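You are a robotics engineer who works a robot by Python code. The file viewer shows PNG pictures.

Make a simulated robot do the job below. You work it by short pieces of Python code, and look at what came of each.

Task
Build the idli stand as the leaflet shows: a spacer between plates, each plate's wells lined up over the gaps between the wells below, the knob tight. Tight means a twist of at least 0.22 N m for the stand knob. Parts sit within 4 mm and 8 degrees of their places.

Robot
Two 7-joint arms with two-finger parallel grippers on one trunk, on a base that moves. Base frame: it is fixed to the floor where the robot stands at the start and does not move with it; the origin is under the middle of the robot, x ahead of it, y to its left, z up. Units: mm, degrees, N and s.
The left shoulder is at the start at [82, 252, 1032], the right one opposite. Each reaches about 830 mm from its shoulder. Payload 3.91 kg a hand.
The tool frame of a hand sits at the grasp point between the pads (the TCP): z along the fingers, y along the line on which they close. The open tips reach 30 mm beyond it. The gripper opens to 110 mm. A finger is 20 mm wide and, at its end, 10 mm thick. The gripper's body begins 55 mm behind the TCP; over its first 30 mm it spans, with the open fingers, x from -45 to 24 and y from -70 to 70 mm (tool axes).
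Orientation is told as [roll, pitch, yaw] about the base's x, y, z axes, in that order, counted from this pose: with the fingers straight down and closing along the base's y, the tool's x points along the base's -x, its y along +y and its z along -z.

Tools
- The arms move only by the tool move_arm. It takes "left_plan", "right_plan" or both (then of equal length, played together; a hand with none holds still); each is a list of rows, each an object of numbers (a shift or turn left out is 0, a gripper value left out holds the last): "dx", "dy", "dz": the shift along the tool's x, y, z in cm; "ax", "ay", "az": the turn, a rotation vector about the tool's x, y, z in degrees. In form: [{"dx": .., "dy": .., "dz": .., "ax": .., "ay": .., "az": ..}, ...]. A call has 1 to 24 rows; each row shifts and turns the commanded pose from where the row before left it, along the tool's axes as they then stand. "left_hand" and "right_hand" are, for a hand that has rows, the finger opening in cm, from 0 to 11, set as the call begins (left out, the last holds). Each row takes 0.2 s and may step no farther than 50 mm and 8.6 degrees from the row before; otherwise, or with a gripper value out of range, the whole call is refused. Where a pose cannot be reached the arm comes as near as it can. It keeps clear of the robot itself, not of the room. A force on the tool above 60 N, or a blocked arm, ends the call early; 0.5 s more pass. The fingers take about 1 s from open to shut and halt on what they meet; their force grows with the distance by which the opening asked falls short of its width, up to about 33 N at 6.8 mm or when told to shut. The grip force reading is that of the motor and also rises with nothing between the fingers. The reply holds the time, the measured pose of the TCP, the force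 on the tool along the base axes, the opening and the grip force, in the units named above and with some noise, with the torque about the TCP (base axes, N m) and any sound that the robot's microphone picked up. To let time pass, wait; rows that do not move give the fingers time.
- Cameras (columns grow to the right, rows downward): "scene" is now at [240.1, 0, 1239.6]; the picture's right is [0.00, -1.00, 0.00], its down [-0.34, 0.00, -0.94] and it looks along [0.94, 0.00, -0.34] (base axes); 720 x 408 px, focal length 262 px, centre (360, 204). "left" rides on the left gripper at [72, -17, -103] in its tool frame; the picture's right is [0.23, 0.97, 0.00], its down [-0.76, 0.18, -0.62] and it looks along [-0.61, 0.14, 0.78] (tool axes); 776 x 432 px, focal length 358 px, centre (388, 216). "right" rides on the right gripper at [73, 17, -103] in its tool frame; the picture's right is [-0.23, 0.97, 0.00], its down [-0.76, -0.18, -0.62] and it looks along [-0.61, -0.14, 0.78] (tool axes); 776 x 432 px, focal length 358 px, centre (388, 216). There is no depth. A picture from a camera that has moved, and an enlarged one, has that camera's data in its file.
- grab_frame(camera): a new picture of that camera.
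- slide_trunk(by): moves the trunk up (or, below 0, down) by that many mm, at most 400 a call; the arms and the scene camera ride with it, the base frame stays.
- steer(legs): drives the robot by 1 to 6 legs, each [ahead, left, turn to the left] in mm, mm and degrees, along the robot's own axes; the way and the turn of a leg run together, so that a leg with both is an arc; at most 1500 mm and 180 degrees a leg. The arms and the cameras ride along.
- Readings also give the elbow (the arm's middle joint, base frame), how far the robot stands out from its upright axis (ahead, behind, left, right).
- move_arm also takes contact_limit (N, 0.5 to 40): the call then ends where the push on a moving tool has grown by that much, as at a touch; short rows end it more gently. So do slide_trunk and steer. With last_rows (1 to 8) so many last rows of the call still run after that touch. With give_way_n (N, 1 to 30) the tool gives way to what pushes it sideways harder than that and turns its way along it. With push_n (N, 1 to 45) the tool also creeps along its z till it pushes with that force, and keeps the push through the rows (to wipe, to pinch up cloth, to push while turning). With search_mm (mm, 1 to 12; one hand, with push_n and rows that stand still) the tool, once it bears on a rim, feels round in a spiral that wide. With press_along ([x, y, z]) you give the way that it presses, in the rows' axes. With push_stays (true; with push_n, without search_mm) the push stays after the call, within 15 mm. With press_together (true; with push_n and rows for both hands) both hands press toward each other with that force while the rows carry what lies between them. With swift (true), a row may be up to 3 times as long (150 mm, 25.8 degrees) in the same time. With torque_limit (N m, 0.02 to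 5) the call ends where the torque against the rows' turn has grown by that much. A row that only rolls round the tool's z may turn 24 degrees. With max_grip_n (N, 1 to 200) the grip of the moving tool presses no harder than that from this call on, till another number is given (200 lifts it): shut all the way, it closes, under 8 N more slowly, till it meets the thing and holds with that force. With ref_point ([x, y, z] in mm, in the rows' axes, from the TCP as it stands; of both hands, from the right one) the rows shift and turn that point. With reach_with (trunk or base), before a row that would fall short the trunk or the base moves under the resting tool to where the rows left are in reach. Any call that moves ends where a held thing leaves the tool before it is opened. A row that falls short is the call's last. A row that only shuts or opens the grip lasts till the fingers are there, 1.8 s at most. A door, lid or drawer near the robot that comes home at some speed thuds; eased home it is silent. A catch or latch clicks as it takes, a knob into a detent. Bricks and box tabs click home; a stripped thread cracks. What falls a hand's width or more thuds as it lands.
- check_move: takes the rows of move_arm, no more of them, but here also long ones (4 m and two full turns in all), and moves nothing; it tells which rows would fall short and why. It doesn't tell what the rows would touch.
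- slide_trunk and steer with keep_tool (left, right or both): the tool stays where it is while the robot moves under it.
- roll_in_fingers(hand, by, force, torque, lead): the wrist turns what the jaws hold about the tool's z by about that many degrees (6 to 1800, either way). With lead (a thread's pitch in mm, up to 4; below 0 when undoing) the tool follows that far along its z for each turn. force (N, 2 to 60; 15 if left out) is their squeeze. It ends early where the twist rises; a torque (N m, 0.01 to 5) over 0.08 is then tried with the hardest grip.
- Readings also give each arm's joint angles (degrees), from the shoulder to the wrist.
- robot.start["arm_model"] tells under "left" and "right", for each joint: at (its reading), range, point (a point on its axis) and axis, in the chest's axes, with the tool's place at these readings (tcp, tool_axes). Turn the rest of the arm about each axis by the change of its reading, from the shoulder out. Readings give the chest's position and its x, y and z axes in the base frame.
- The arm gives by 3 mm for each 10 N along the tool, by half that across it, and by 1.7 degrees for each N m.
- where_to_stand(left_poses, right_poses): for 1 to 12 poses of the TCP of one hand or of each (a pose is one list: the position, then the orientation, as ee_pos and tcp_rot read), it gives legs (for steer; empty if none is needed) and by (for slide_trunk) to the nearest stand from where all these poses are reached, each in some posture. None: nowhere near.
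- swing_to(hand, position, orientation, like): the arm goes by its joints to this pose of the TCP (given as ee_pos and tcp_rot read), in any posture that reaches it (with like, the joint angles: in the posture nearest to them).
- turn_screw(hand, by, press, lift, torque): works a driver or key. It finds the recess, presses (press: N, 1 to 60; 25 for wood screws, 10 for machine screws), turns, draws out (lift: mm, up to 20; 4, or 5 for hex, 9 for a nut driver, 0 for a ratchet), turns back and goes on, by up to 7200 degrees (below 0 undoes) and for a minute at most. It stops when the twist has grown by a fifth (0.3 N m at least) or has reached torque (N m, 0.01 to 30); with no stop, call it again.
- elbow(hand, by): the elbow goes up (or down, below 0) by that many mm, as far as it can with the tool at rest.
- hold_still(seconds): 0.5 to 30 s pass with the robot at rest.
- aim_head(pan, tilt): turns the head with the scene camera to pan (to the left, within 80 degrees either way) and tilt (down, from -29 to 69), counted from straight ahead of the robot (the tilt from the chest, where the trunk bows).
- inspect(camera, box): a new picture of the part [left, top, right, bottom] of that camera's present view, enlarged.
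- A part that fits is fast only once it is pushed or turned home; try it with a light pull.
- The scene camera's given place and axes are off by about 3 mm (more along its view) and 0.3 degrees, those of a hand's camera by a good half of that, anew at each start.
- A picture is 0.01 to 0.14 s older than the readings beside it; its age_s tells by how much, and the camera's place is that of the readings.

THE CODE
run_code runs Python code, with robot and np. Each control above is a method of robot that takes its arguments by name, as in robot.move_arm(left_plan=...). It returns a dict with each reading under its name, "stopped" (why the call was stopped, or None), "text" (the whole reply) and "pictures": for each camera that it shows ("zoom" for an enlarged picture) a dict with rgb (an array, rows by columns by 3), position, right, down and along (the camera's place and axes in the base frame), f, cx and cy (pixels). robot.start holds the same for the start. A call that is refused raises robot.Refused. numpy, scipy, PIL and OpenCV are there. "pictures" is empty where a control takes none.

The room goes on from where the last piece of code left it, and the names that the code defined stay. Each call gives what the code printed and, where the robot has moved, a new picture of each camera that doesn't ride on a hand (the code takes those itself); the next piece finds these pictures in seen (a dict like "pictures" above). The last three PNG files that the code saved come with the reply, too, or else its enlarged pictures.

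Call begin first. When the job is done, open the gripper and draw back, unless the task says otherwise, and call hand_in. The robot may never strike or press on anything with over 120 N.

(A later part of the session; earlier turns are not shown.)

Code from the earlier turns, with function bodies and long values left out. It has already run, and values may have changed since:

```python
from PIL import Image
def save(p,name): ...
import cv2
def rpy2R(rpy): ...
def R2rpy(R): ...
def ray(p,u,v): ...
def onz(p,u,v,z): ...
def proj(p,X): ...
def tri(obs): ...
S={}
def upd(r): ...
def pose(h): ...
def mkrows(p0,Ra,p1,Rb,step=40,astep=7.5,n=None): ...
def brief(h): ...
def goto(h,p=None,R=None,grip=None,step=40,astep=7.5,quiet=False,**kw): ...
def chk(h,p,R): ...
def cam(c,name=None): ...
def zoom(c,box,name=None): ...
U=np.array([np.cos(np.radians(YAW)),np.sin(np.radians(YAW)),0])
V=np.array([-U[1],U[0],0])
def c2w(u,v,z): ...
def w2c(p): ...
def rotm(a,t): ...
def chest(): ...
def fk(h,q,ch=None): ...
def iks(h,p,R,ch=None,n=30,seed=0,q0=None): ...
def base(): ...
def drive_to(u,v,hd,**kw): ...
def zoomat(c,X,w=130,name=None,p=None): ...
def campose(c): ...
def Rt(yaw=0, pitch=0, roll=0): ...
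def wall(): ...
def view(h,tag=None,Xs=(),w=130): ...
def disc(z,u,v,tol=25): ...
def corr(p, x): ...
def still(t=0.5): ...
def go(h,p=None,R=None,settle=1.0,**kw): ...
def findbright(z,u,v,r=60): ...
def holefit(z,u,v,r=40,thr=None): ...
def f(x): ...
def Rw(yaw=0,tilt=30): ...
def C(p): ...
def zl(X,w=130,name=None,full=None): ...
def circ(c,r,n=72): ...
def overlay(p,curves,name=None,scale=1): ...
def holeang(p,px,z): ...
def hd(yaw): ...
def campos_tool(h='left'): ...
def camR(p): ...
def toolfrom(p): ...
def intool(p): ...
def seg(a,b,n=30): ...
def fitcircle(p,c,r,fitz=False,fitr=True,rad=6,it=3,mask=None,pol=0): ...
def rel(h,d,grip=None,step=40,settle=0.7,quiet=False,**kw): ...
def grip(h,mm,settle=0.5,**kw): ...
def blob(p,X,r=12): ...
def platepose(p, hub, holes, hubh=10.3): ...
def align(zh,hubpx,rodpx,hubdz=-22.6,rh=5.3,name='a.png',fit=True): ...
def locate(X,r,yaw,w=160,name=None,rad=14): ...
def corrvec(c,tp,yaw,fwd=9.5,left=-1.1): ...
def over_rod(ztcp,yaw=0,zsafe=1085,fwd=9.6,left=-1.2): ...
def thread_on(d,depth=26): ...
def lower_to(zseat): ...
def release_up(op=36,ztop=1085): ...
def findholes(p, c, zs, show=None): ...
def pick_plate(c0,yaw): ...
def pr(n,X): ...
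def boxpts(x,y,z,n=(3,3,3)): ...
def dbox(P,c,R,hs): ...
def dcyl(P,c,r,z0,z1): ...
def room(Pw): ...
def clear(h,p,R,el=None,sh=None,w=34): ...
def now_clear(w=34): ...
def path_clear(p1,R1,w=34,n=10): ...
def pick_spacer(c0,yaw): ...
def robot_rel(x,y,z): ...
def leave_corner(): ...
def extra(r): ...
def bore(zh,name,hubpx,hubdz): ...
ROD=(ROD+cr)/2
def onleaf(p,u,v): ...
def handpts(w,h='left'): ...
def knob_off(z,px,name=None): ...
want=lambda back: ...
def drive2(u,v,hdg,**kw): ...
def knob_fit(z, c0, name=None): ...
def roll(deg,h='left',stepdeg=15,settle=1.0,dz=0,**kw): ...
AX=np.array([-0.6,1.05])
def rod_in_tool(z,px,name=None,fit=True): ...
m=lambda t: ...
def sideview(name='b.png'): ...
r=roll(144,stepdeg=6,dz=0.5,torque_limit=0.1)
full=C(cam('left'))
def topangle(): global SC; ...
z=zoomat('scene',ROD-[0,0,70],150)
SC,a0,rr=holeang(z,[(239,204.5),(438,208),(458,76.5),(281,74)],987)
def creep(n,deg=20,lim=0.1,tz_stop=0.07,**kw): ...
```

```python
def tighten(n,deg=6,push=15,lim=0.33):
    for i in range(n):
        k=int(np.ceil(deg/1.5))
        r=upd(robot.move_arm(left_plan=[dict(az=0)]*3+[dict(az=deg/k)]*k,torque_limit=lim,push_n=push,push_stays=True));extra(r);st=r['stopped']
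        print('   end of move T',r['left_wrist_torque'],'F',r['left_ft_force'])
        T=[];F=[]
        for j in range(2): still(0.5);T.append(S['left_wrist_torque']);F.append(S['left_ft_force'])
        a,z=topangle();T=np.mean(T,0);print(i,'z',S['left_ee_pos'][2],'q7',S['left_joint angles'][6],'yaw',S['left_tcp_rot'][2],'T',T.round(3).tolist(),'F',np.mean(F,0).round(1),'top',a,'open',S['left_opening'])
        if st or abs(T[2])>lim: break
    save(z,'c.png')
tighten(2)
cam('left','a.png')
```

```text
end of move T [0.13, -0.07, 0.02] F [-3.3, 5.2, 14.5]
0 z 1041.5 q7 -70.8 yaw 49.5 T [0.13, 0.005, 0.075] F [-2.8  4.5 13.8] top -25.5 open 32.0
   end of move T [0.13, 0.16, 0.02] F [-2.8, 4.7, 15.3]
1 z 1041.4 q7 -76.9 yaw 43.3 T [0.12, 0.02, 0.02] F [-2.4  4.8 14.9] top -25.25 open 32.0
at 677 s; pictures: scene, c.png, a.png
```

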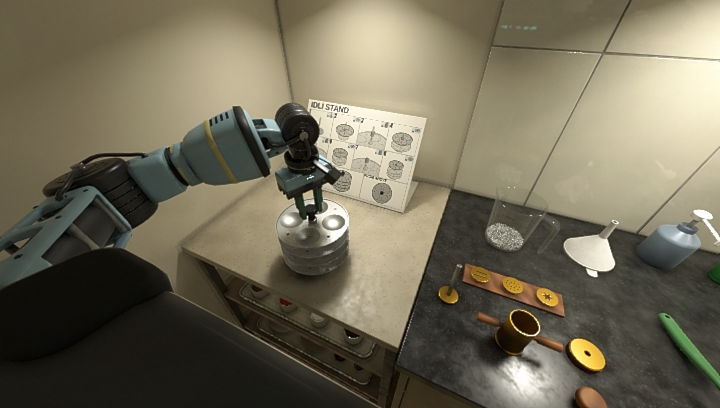

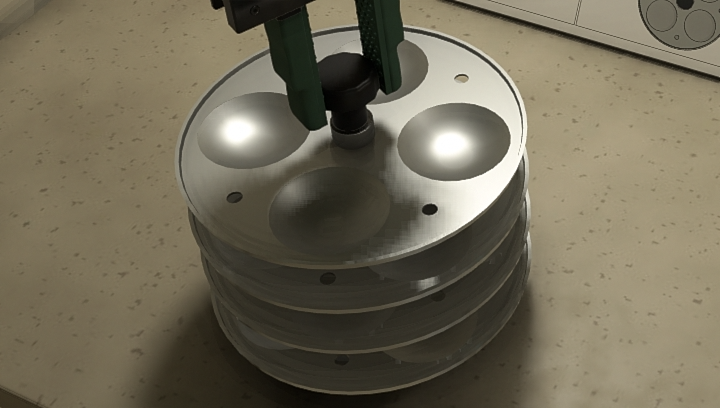

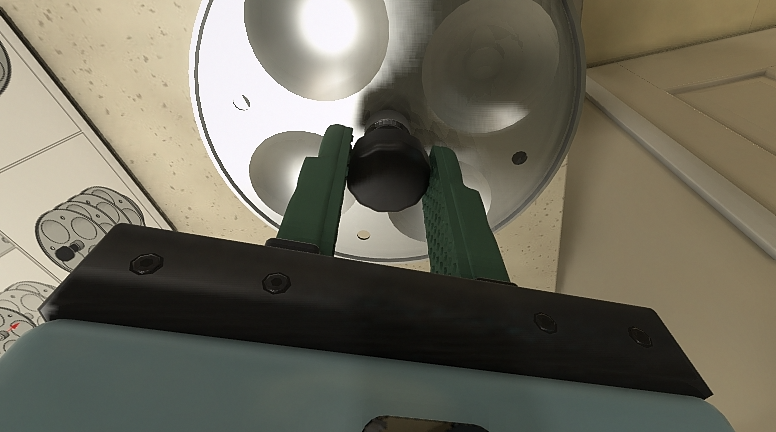

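```python
def tighten(n,deg=8,push=15,lim=0.33):
    a0=topangle()[0]
    for i in range(n):
        if S['left_joint angles'][6]-deg<-168: print('wrist end');break
        k=int(np.ceil(deg/1.5));F=np.array(S['left_ft_force']);R=pose('left')[1]
        s=R.T@np.r_[np.clip(F[:2]*0.12,-0.6,0.6),0]/10 if np.hypot(*F[:2])>1.5 else np.zeros(3)
        r=upd(robot.move_arm(left_plan=[dict(dx=float(s[0]),dy=float(s[1]))]+[dict(az=0)]+[dict(az=deg/k)]*k,torque_limit=lim,push_n=push,push_stays=True));extra(r);st=r['stopped']
        Te=r['left_wrist_torque'][2]
        T=[];F=[]
        for j in range(3): still(0.5);T.append(S['left_wrist_torque']);F.append(S['left_ft_force'])
        a,z=topangle();T=np.mean(T,0);print(i,'z',S['left_ee_pos'][2],'q7',S['left_joint angles'][6],'Tend',Te,'T',T.round(3).tolist(),'F',np.mean(F,0).round(1),'top',a,'open',S['left_opening'])
        if st or abs(T[2])>lim-0.03 or abs(a-a0)>1.5: break
    save(z,'c.png')
tighten(10)
cam('left','a.png')
```

```text
0 z 1041.4 q7 -84.6 Tend 0.02 T [0.163, 0.043, 0.027] F [ 0.7  3.  14.4] top -25.5 open 32.0
1 z 1041.3 q7 -92.6 Tend 0.03 T [-0.017, -0.063, 0.03] F [ 0.3  3.3 14.8] top -25.5 open 31.8
2 z 1041.3 q7 -100.9 Tend 0.0 T [0.103, 0.047, 0.03] F [-2.2  3.1 14.5] top -25.5 open 32.1
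3 z 1041.2 q7 -108.5 Tend 0.03 T [-0.093, -0.043, 0.023] F [ 0.4  1.3 14.2] top -25.5 open 32.0
4 z 1041.2 q7 -116.6 Tend 0.03 T [-0.083, 0.01, 0.033] F [-1.6  1.6 15.1] top -25.5 open 32.3
5 z 1041.1 q7 -124.6 Tend 0.04 T [-0.073, -0.037, 0.023] F [ 0.7  1.6 14.7] top -25.5 open 31.7
6 z 1041.1 q7 -132.9 Tend 0.03 T [-0.073, 0.033, 0.0] F [-1.7  1.7 14.8] top -25.25 open 31.9
7 z 1041.2 q7 -140.9 Tend -0.01 T [-0.05, 0.0, 0.027] F [ 0.5  1.9 14.5] top -25.25 open 32.3
8 z 1041.2 q7 -148.7 Tend 0.02 T [-0.003, 0.023, 0.047] F [-1.6 -0.7 13.8] top -25.0 open 32.2
9 z 1041.1 q7 -157.1 Tend 0.04 T [0.01, 0.023, 0.04] F [-0.8  0.2 15.9] top -25.25 open 32.0
at 712 s; pictures: scene, c.png, a.png
```

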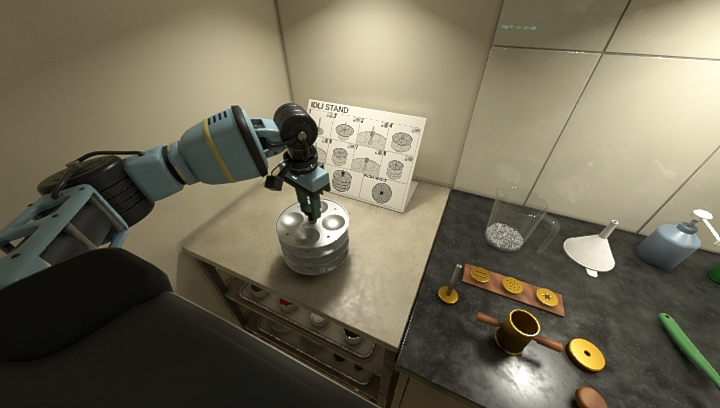

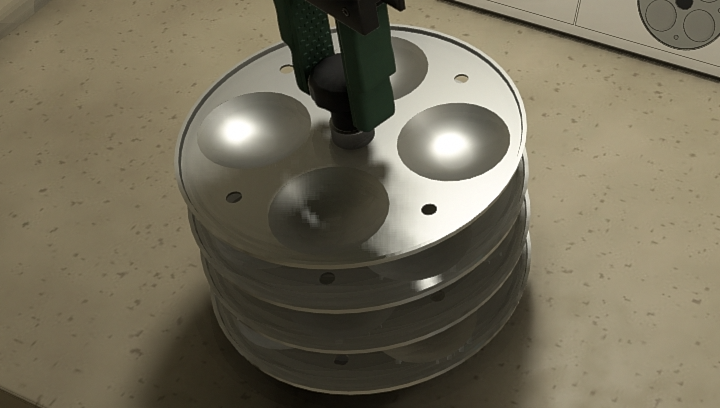

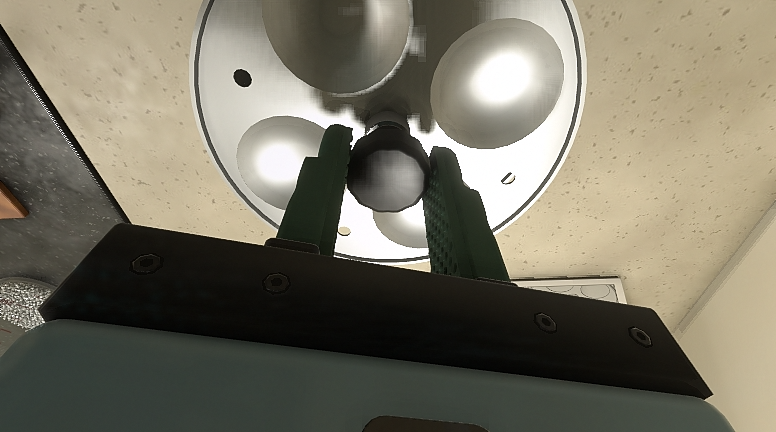

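```python
def unpush():
    r=upd(robot.move_arm(left_plan=[dict(az=0)]*8,push_n=1));extra(r);still(0.5);brief('left')
unpush()
grip('left',48)
roll(-197,stepdeg=20)
sideview('b.png');z3=zl(ROD-[0,0,10],130,'a.png');print(toolfrom(z3)[0],topangle()[0])
```

```text
left pos [ 958.4  115.9 1041.2] rot [ -0.2  -0.2 -36.8] F [ 0.7 -2.8  0.8] T [-0.23  0.06  0.01] open 32.0 gf 32.9 elb [ 779.7  367.1 1193.9] t 714.3 
left pos [ 959.6  116.3 1040. ] rot [  0.2   0.  -36.8] F [ 0.4 -0.6  0.3] T [0.02 0.01 0.01] open 48.2 gf 0.0 elb [ 781.1  363.5 1194.2] t 715.5 
left pos [ 959.3  116.6 1039.9] rot [ -0.3  -0.2 160.3] F [0.5 0.2 0.1] T [0.03 0.01 0.02] open 48.2 gf 0.0 elb [ 782.   361.1 1174.4] t 719.0 
  q [80.7, 53.9, -61.9, 96.5, -101.5, 101.9, 39.6]
[ 960.96  118.86 1042.24] -25.5
at 719 s; pictures: scene, b.png, a.png
```

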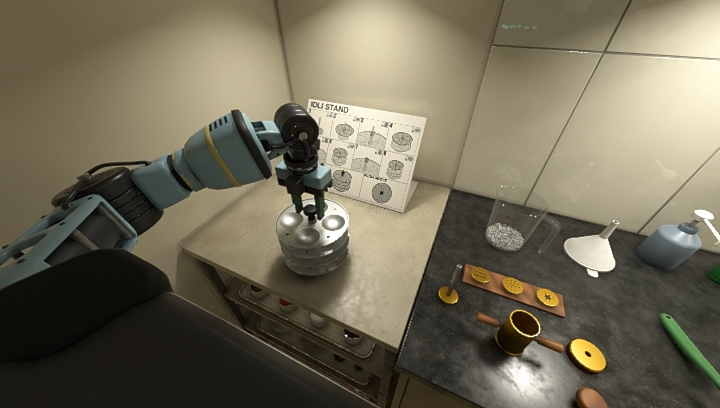

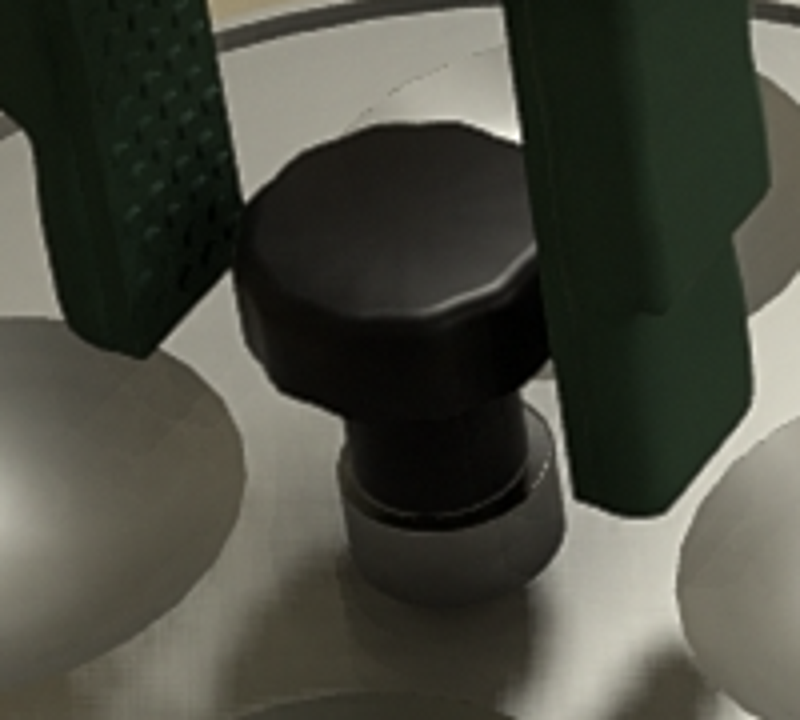

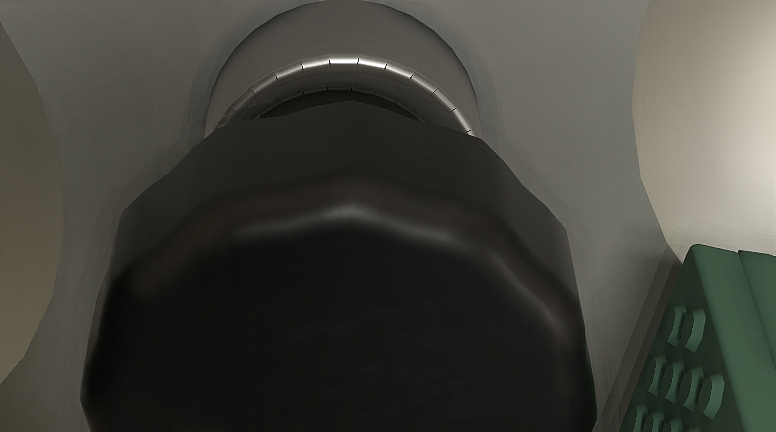

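```python
KT=np.array([960,116.5,1025.3])
za=zl(KT,200);ca,tpa,tRa=knob_fit(za,KT,'a.png')
roll(-90,stepdeg=15)
zb=zl(KT,200);cb,tpb,tRb=knob_fit(zb,KT,'b.png')
pa=tRa.T@(ca-tpa);pb=tRb.T@(cb-tpb)
# use mainly the sideways (depth-independent) component of each view
dv=tRa[:,1]*(pa[1]-AX[1])+tRb[:,1]*(pb[1]-AX[1]);dv2=(tRa@np.r_[pa[:2]-AX,0]+tRb@np.r_[pb[:2]-AX,0])/2;print(dv,dv2)
dv=(dv+dv2)/2;dv[2]=0
rel('left',dv,step=2,settle=0.5)
grip('left',0,settle=1.0)
tighten(16,deg=8,push=15)
```

```text
knob in tool [-1.37  2.37 16.93] r 16.84 0.16
left pos [ 958.6  115.1 1039.7] rot [   0.1    0.1 -109.5] F [ 0.4 -0.5 -1. ] T [-0.02  0.01 -0.01] open 48.2 gf 0.1 elb [ 780.8  355.9 1160. ] t 721.6 
  q [76.4, 52.6, -55.7, 97.0, -104.2, 104.6, 129.1]
knob in tool [-3.45  1.77 14.31] r 14.95 0.18
[ 0.24 -1.49 -0.  ] [-0.72 -1.96 -0.  ]
left pos [ 957.9  114.7 1039.3] rot [   0.1    0.1 -109.5] F [0.4 0.4 0.4] T [0.03 0.02 0.01] open 48.2 gf 0.0 elb [ 782.   354.7 1160. ] t 722.6 
left pos [ 960.3  115.1 1039.3] rot [   0.1    0.  -109.5] F [ 3.  -0.5  0.6] T [ 0.03  0.03 -0.04] open 32.1 gf 32.8 elb [ 781.9  354.3 1162.4] t 724.2 
0 z 1039.2 q7 121.4 Tend 0.02 T [0.127, 0.213, 0.013] F [ 2.8  0.4 14.9] top -25.5 open 32.1
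1 z 1039.1 q7 113.3 Tend 0.06 T [0.13, 0.2, 0.04] F [-0.4  1.1 15.3] top -25.5 open 32.1
2 z 1039.1 q7 105.3 Tend 0.03 T [0.157, 0.23, 0.03] F [-0.4  0.9 14.8] top -25.5 open 32.1
3 z 1039.0 q7 97.3 Tend 0.05 T [0.16, 0.21, -0.02] F [-0.3  1.4 15.1] top -25.5 open 32.1
4 z 1039.0 q7 89.4 Tend 0.05 T [0.077, -0.03, 0.047] F [-1.3  0.8 14.4] top -25.75 open 32.1
5 z 1038.9 q7 81.6 Tend 0.01 T [0.15, 0.093, 0.023] F [ 0.2  0.9 15.2] top -25.5 open 32.1
6 z 1038.9 q7 73.8 Tend 0.0 T [0.103, 0.0, 0.033] F [-0.2  1.5 14.8] top -25.25 open 32.1
7 z 1038.8 q7 65.7 Tend 0.0 T [0.12, 0.03, 0.02] F [-0.4  2.  15.1] top -25.25 open 32.1
8 z 1038.8 q7 57.8 Tend 0.04 T [0.15, -0.03, 0.03] F [-0.4 -0.7 14.5] top -25.5 open 32.1
9 z 1040.7 q7 49.8 Tend 0.06 T [-0.11, -0.007, 0.023] F [-0.7  0.1 14.4] top -25.25 open 31.9
10 z 1040.7 q7 41.8 Tend 0.01 T [-0.07, 0.033, 0.047] F [-0.7  0.2 14.7] top -25.25 open 32.4
11 z 1040.6 q7 34.0 Tend 0.0 T [-0.113, 0.02, 0.027] F [-0.7  2.  14.6] top -25.25 open 31.9
12 z 1040.5 q7 26.0 Tend 0.05 T [-0.113, -0.017, 0.027] F [ 1.2  0.1 14.6] top -25.25 open 32.0
13 z 1040.5 q7 17.9 Tend 0.03 T [-0.08, -0.037, 0.01] F [ 2.1 -0.2 14.4] top -25.5 open 32.0
14 z 1040.4 q7 9.9 Tend 0.07 T [-0.063, -0.03, 0.023] F [-0.4 -0.7 14.6] top -25.5 open 32.1
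15 z 1040.4 q7 2.1 Tend 0.07 T [-0.127, 0.187, 0.033] F [ 0.5  2.4 15.2] top -25.75 open 32.1
at 779 s; pictures: scene, a.png, b.png, c.png
```

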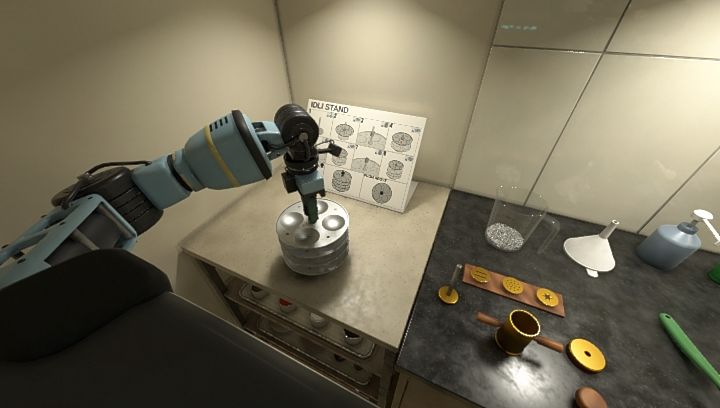

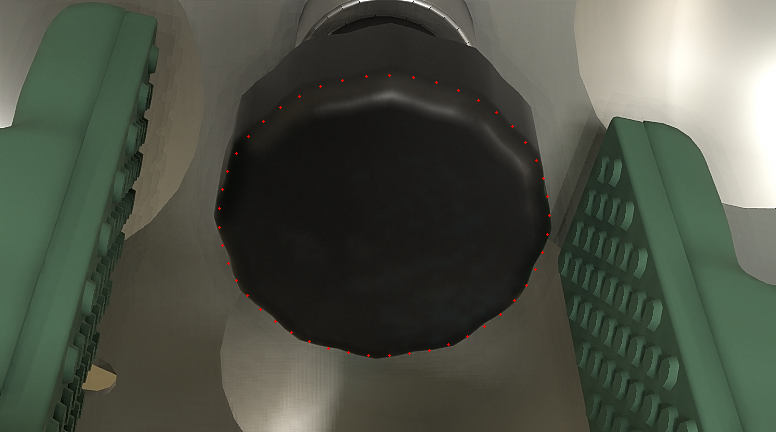

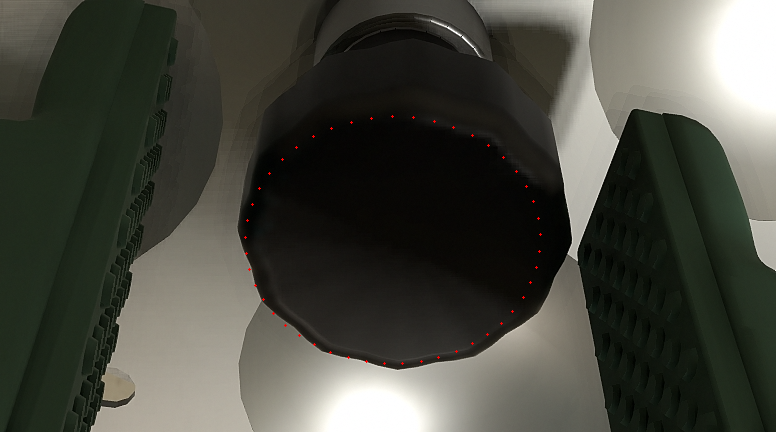

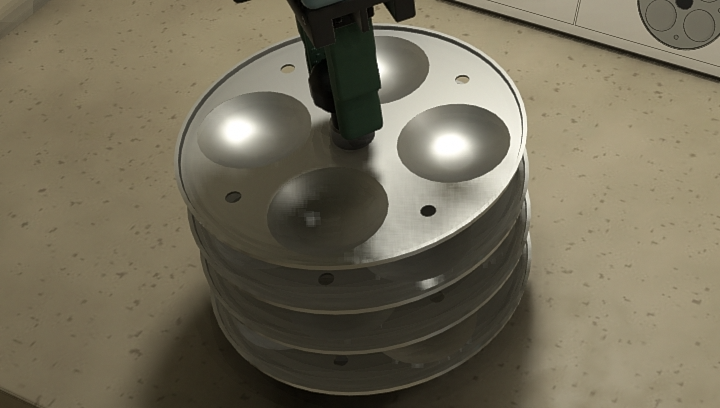

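```python
tighten(20,deg=8,push=15)
cam('left','a.png')
```

```text
0 z 1040.4 q7 -6.0 Tend 0.09 T [-0.12, 0.177, 0.03] F [ 0.4  0.5 15.2] top -26.25 open 32.3
1 z 1040.3 q7 -13.8 Tend 0.08 T [-0.107, 0.197, 0.053] F [ 0.4 -0.1 14.9] top -26.75 open 32.3
2 z 1040.3 q7 -21.7 Tend 0.08 T [-0.043, 0.003, 0.037] F [ 1.1  0.  14.5] top -27.5 open 31.8
at 790 s; pictures: scene, c.png, a.png
```

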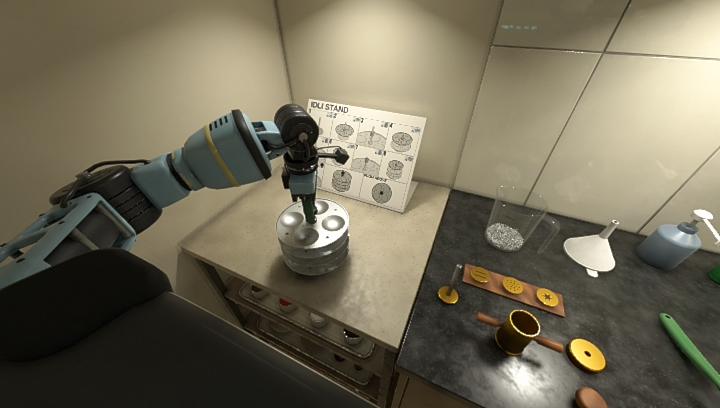

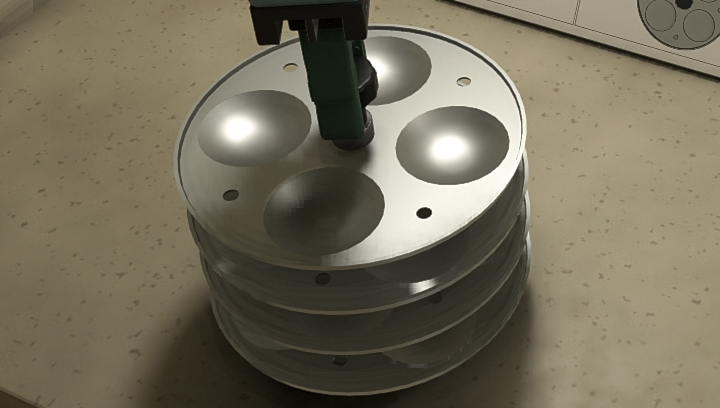

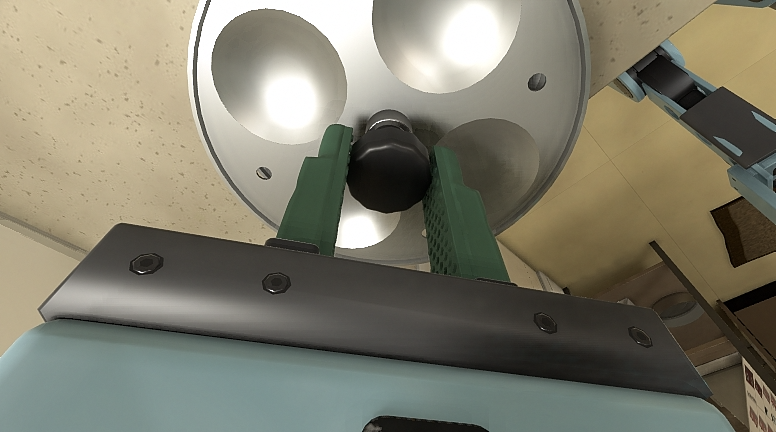

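```python
def allangles(name='c.png'):
    z=zoomat('scene',ROD-[0,0,70],150);out=[]
    g=cv2.GaussianBlur(cv2.cvtColor(np.asarray(z['rgb']).astype(np.uint8),cv2.COLOR_RGB2GRAY).astype(np.float32),(0,0),0.8)
    q=dict(z);q['rgb']=np.clip(255*(np.asarray(z['rgb'])/255.)**0.6,0,255)
    Image.fromarray(q['rgb'].astype(np.uint8)[150:408,150:560]).resize((1230,774),Image.BICUBIC).save(name)
    return z
def angs(z,tops,lows):
    c,a,rr=holeang(z,tops,987);print('top',round(a,1),c)
    for k,px in lows:
        P=onz(z,*px,987-32*k)-c;print('plate',4-k,round((np.degrees(np.arctan2(P@V,P@U))+45)%90-45,1),'r',round(np.hypot(*P[:2]),1))
z=allangles('b.png')
angs(z,[(230.5,195.5),(424,213),(463.5,82),(291,67)],[(1,(322.5,279)),(2,(435,298)),(3,(339,360))])
def stroke(deg,per=5,push=18,lim=0.25):
    k=int(np.ceil(deg/per))
    r=upd(robot.move_arm(left_plan=[dict(az=0)]*2+[dict(az=deg/k)]*k,torque_limit=lim,push_n=push,push_stays=True));extra(r)
    print('end T',r['left_wrist_torque'],'F',r['left_ft_force'],'q7',r['left_joint angles'][6],r['stopped'])
    for j in range(3): still(0.5);print('  ',S['left_wrist_torque'],S['left_ft_force'])
    print('top',topangle()[0])
stroke(40)
z=allangles('c.png')
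```

```text
top -27.3 [963.94 112.14 987.  ]
plate 3 17.1 r 68.2
plate 2 -26.9 r 68.0
plate 1 17.4 r 68.9
end T [0.06, 0.02, 0.09] F [2.5, -0.3, 18.5] q7 -61.5 None
   [0.09, -0.02, 0.03] [1.6, 0.6, 17.9]
   [0.07, 0.0, 0.01] [1.9, 0.2, 18.2]
   [0.07, 0.02, 0.01] [1.5, 0.2, 18.6]
top -29.0
at 794 s; pictures: scene, b.png, c.png
```

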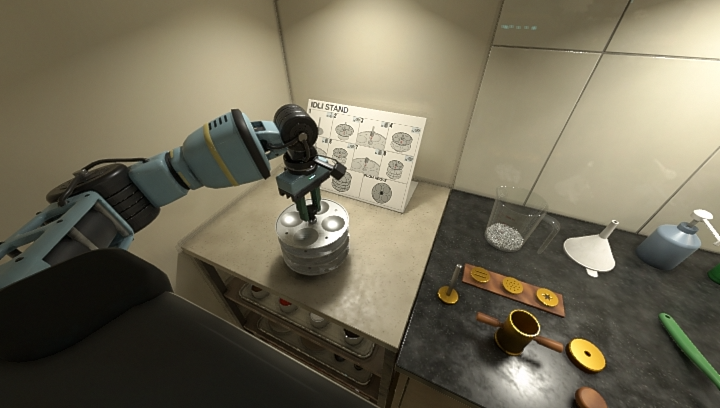

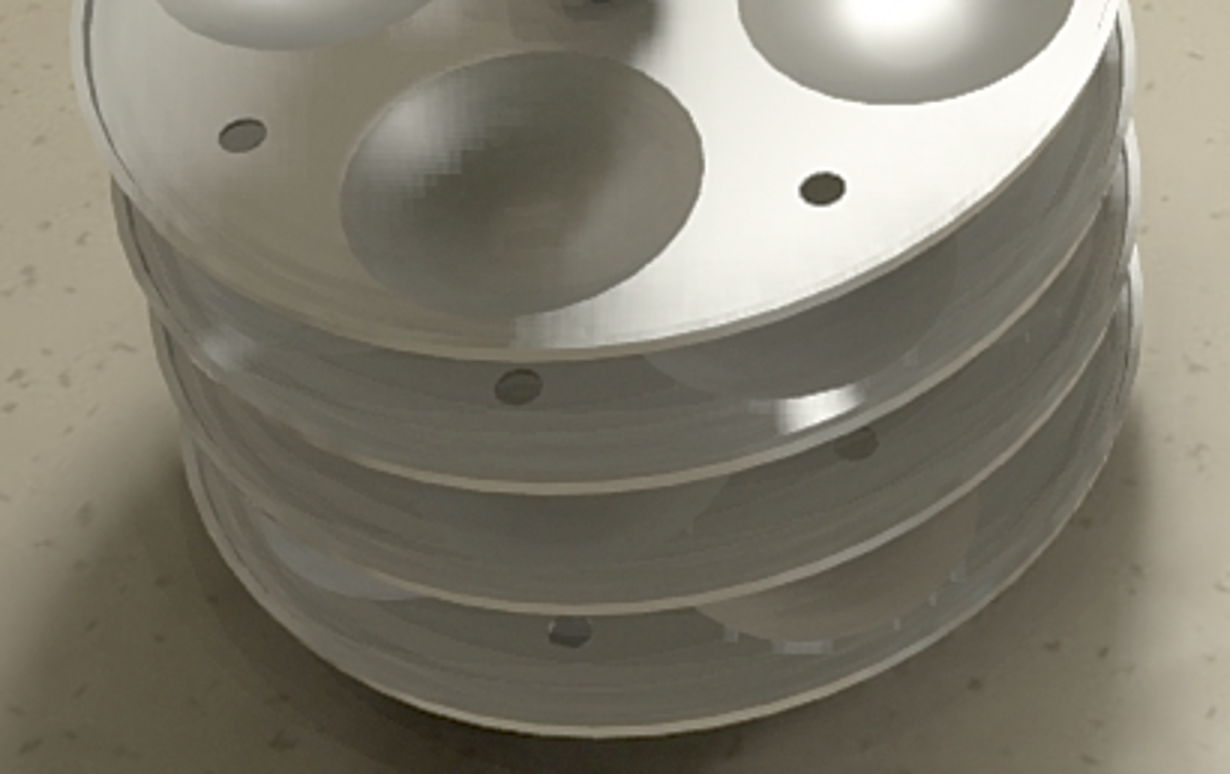

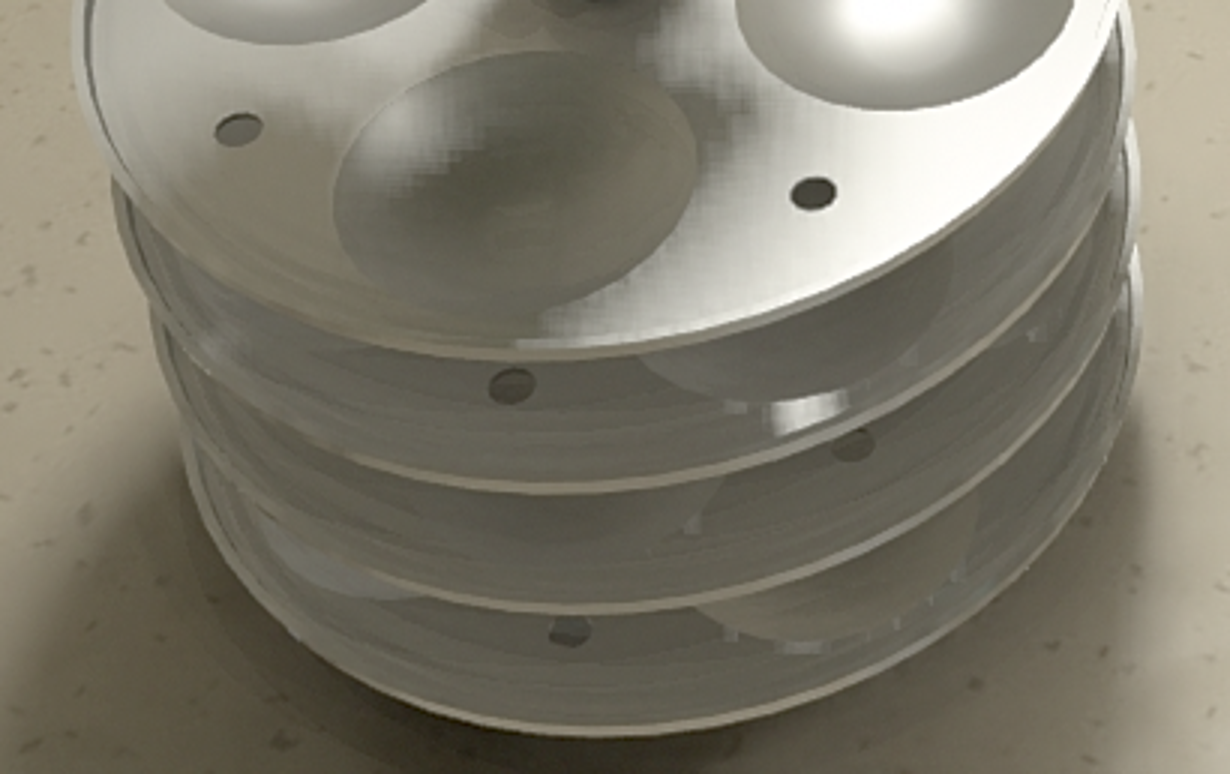

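```python
stroke(95,per=5,push=18,lim=0.25)
z=allangles('c.png');cam('left','a.png')
```

```text
end T [-0.18, 0.14, 0.25] F [2.5, 0.0, 18.2] q7 -156.0 None
   [-0.14, 0.09, 0.09] [2.1, -1.2, 17.6]
   [-0.11, 0.05, 0.06] [2.9, -0.7, 17.4]
   [-0.13, 0.03, 0.05] [1.9, -1.3, 17.5]
top -34.75
at 800 s; pictures: scene, c.png, a.png
```

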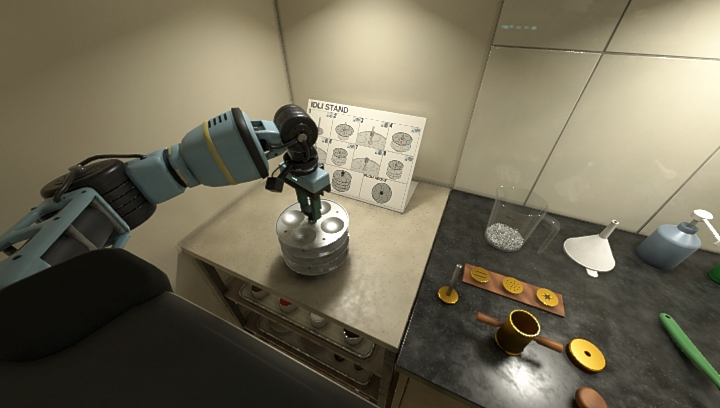

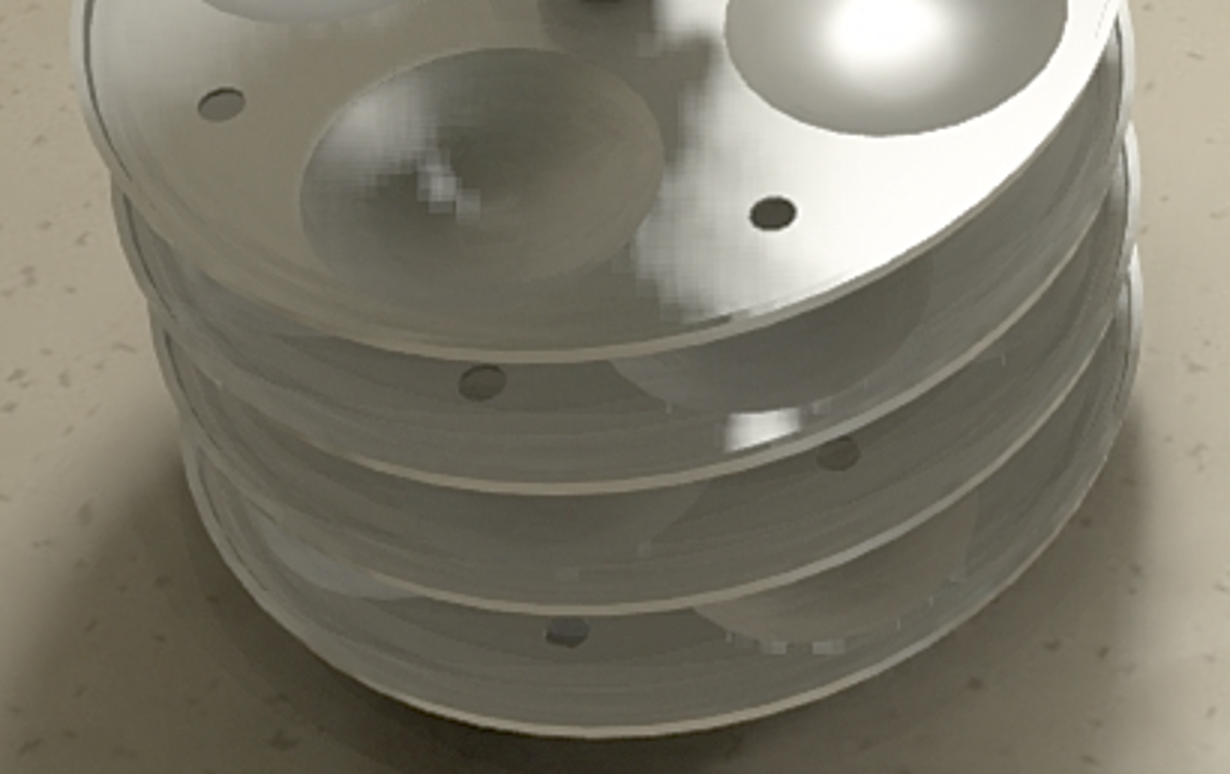

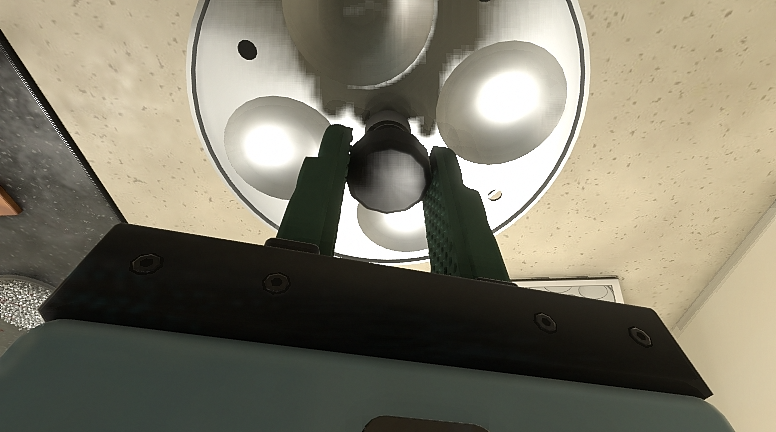

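```python
def lowangles(z,c,guess):
    # fit the visible near hole of plates 3,2,1 by ring contrast near a guessed angle
    g=cv2.GaussianBlur(cv2.cvtColor(np.asarray(z['rgb']).astype(np.uint8),cv2.COLOR_RGB2GRAY).astype(np.float32),(0,0),0.7)
    t=np.linspace(0,2*np.pi,32,endpoint=False);e=np.c_[np.cos(t),np.sin(t),0*t]
    def samp(P): return cv2.remap(g,(P[...,0]-.5).astype(np.float32),(P[...,1]-.5).astype(np.float32),cv2.INTER_LINEAR)
    out=[]
    for k,a0 in zip((1,2,3),guess):
        best=(-1e9,0)
        for rr in (67.5,68.3,69):
            an=a0+np.arange(-14,14,.2);G=np.array([[c[0],c[1],987-32*k]+rr*hd(a) for a in an])
            D=samp(proj(z,G[:,None]+4.4*e))-samp(proj(z,G[:,None]+2.6*e));sc=np.mean(np.clip(D,-4,8),1)
            if sc.max()>best[0]:best=(sc.max(),an[sc.argmax()])
        out.append(best[1])
    return out
SC=np.array([963.94,112.14,987.])
def pattern(name='c.png'):
    z=allangles(name);top=findholes(z,SC,987)
    a3,a2,a1=[(a+45)%90-45 for a in lowangles(z,SC,(195,242,197))]
    w=lambda x:(x+45)%90-45
    print('angles 1..4',np.round([a1,a2,a3,top],1),'dev from plate 1',np.round([w(a2-a1-45),w(a3-a1),w(top-a1-45)],1))
pattern('b.png')
def turn(deg,per,push=18,lim=0.5):
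    k=int(np.ceil(abs(deg)/per))
    r=upd(robot.move_arm(left_plan=[dict(az=deg/k)]*k,torque_limit=lim,push_n=push,push_stays=True));extra(r)
    print('turn',deg,'end T',r['left_wrist_torque'],'F',r['left_ft_force'],'q7',r['left_joint angles'][6],r['stopped']);still(0.5);return r
turn(-18,0.75)
pattern()
```

```text
angles 1..4 [ 17.4 -29.6  12.2 -34.8] dev from plate 1 [-2.  -5.2 -7.1]
turn -18 end T [-0.08, -0.07, -0.11] F [1.3, 1.8, 15.6] q7 -139.0 None
angles 1..4 [ 18.2 -25.8  18.6 -25.2] dev from plate 1 [1.  0.4 1.6]
at 806 s; pictures: scene, b.png, c.png
```

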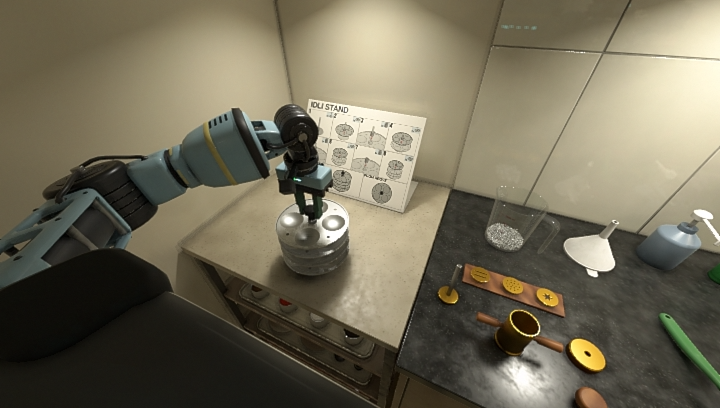

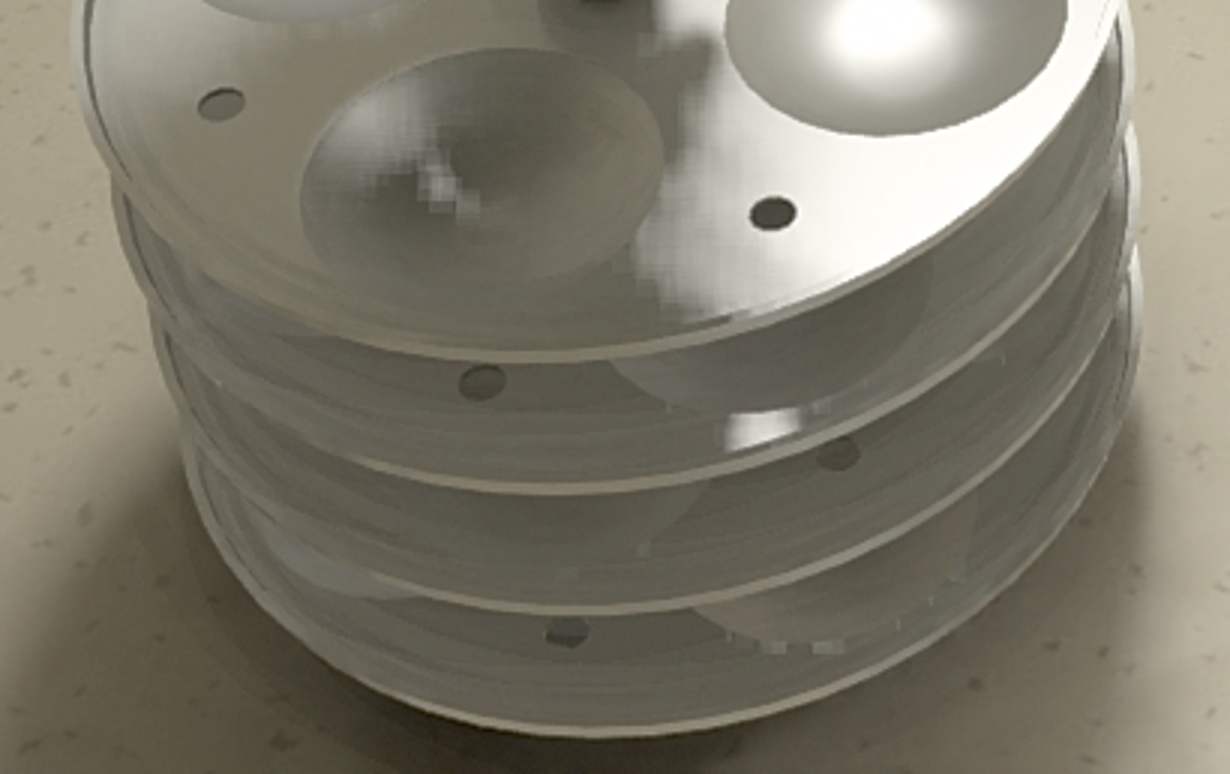

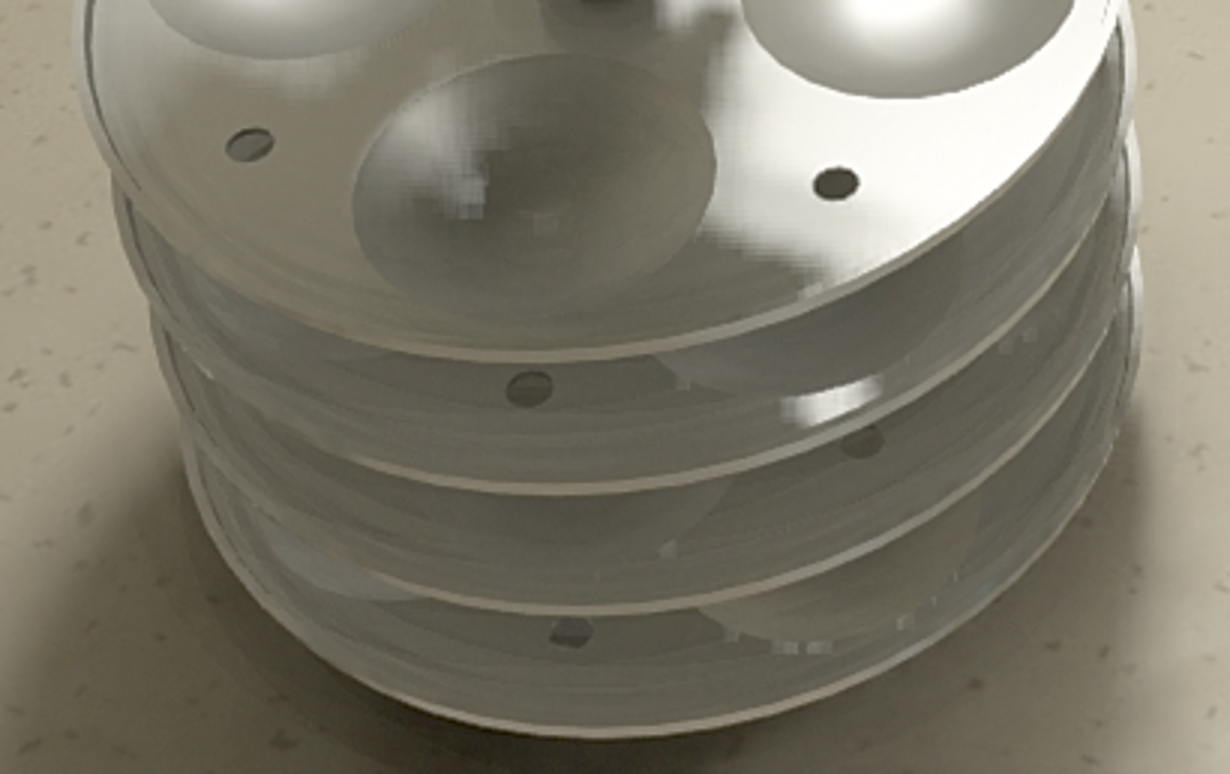

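```python
unpush()
grip('left',44)
roll(-180,stepdeg=20)
KT=np.array([960,115.5,1024.5]);za=zl(KT,200);ca,tpa,tRa=knob_fit(za,KT,'a.png');pa=tRa.T@(ca-tpa)
dv=tRa@np.r_[np.clip(pa[:2]-AX,-1.5,1.5)*[0.5,1],0];print(dv)
rel('left',dv,step=2,settle=0.5)
grip('left',0,settle=1.0)
r=upd(robot.move_arm(left_plan=[dict(az=0)]*8,push_n=20,push_stays=True));extra(r);still(0.5);brief('left')
pattern('b.png')
q0=S['left_joint angles'][6];print(q0)
turn(-3,0.5,push=20)
pattern('b.png')
turn(60,5,push=20,lim=0.38)
brief('left')
pattern()
```

```text
left pos [ 961.7  114.9 1038. ] rot [ -0.2  -0.3 -18.4] F [ 2.9 -0.7  3.3] T [-0.13 -0.06 -0.03] open 31.9 gf 32.5 elb [ 780.7  362.1 1185.2] t 808.7 
left pos [ 961.8  114.8 1038.3] rot [ -0.3  -0.3 -18.4] F [ 1.   0.  -0.5] T [ 0.   -0.01 -0.02] open 43.9 gf 0.1 elb [ 780.7  362.1 1185.2] t 810.2 
left pos [ 959.   115.9 1037.4] rot [ -0.1  -0.1 161.8] F [ 0.4 -0.6  0.8] T [-0.01 -0.02  0.01] open 43.9 gf 0.0 elb [ 779.8  358.3 1163.6] t 813.7 
  q [77.8, 53.2, -58.4, 96.8, -103.2, 103.0, 40.7]
knob in tool [ 0.48  1.83 11.83] r 16.53 0.16
[ 0.27 -0.91 -0.  ]
left pos [ 960.8  115.9 1036.9] rot [ -0.1  -0.1 161.8] F [0.2 0.  0.1] T [-0.04 -0.03  0.  ] open 43.9 gf 0.0 elb [ 778.8  357.5 1164.9] t 814.6 
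left pos [ 960.7  115.7 1037. ] rot [  0.   -0.1 161.7] F [-1.  -1.7  0. ] T [-0.03  0.    0.01] open 32.1 gf 33.3 elb [ 778.8  357.5 1164.9] t 816.2 
left pos [ 960.6  115.7 1036.9] rot [ -0.1   0.4 161.8] F [-2.1  1.3 19.1] T [ 0.11  0.05 -0.01] open 32.1 gf 33.1 elb [ 781.3  357.5 1165. ] t 818.5 
angles 1..4 [ 18.  -25.8  18.8 -25.2] dev from plate 1 [1.2 0.8 1.8]
40.5
turn -3 end T [0.09, -0.03, -0.22] F [-2.2, 1.7, 18.4] q7 43.2 None
angles 1..4 [ 18.  -25.4  19.8 -23.5] dev from plate 1 [1.6 1.8 3.5]
turn 60 end T [-0.1, 0.02, 0.23] F [1.2, 2.2, 19.8] q7 -15.3 None
left pos [ 960.9  115.9 1036.6] rot [ -0.4   0.  105.1] F [ 0.4  1.6 20. ] T [-0.06  0.07  0.1 ] open 32.1 gf 32.6 elb [ 780.5  361.  1170.5] t 824.5 
angles 1..4 [ 17.8 -28.   15.  -30.8] dev from plate 1 [-0.8 -2.8 -3.5]
at 825 s; pictures: scene, a.png, b.png, c.png
```

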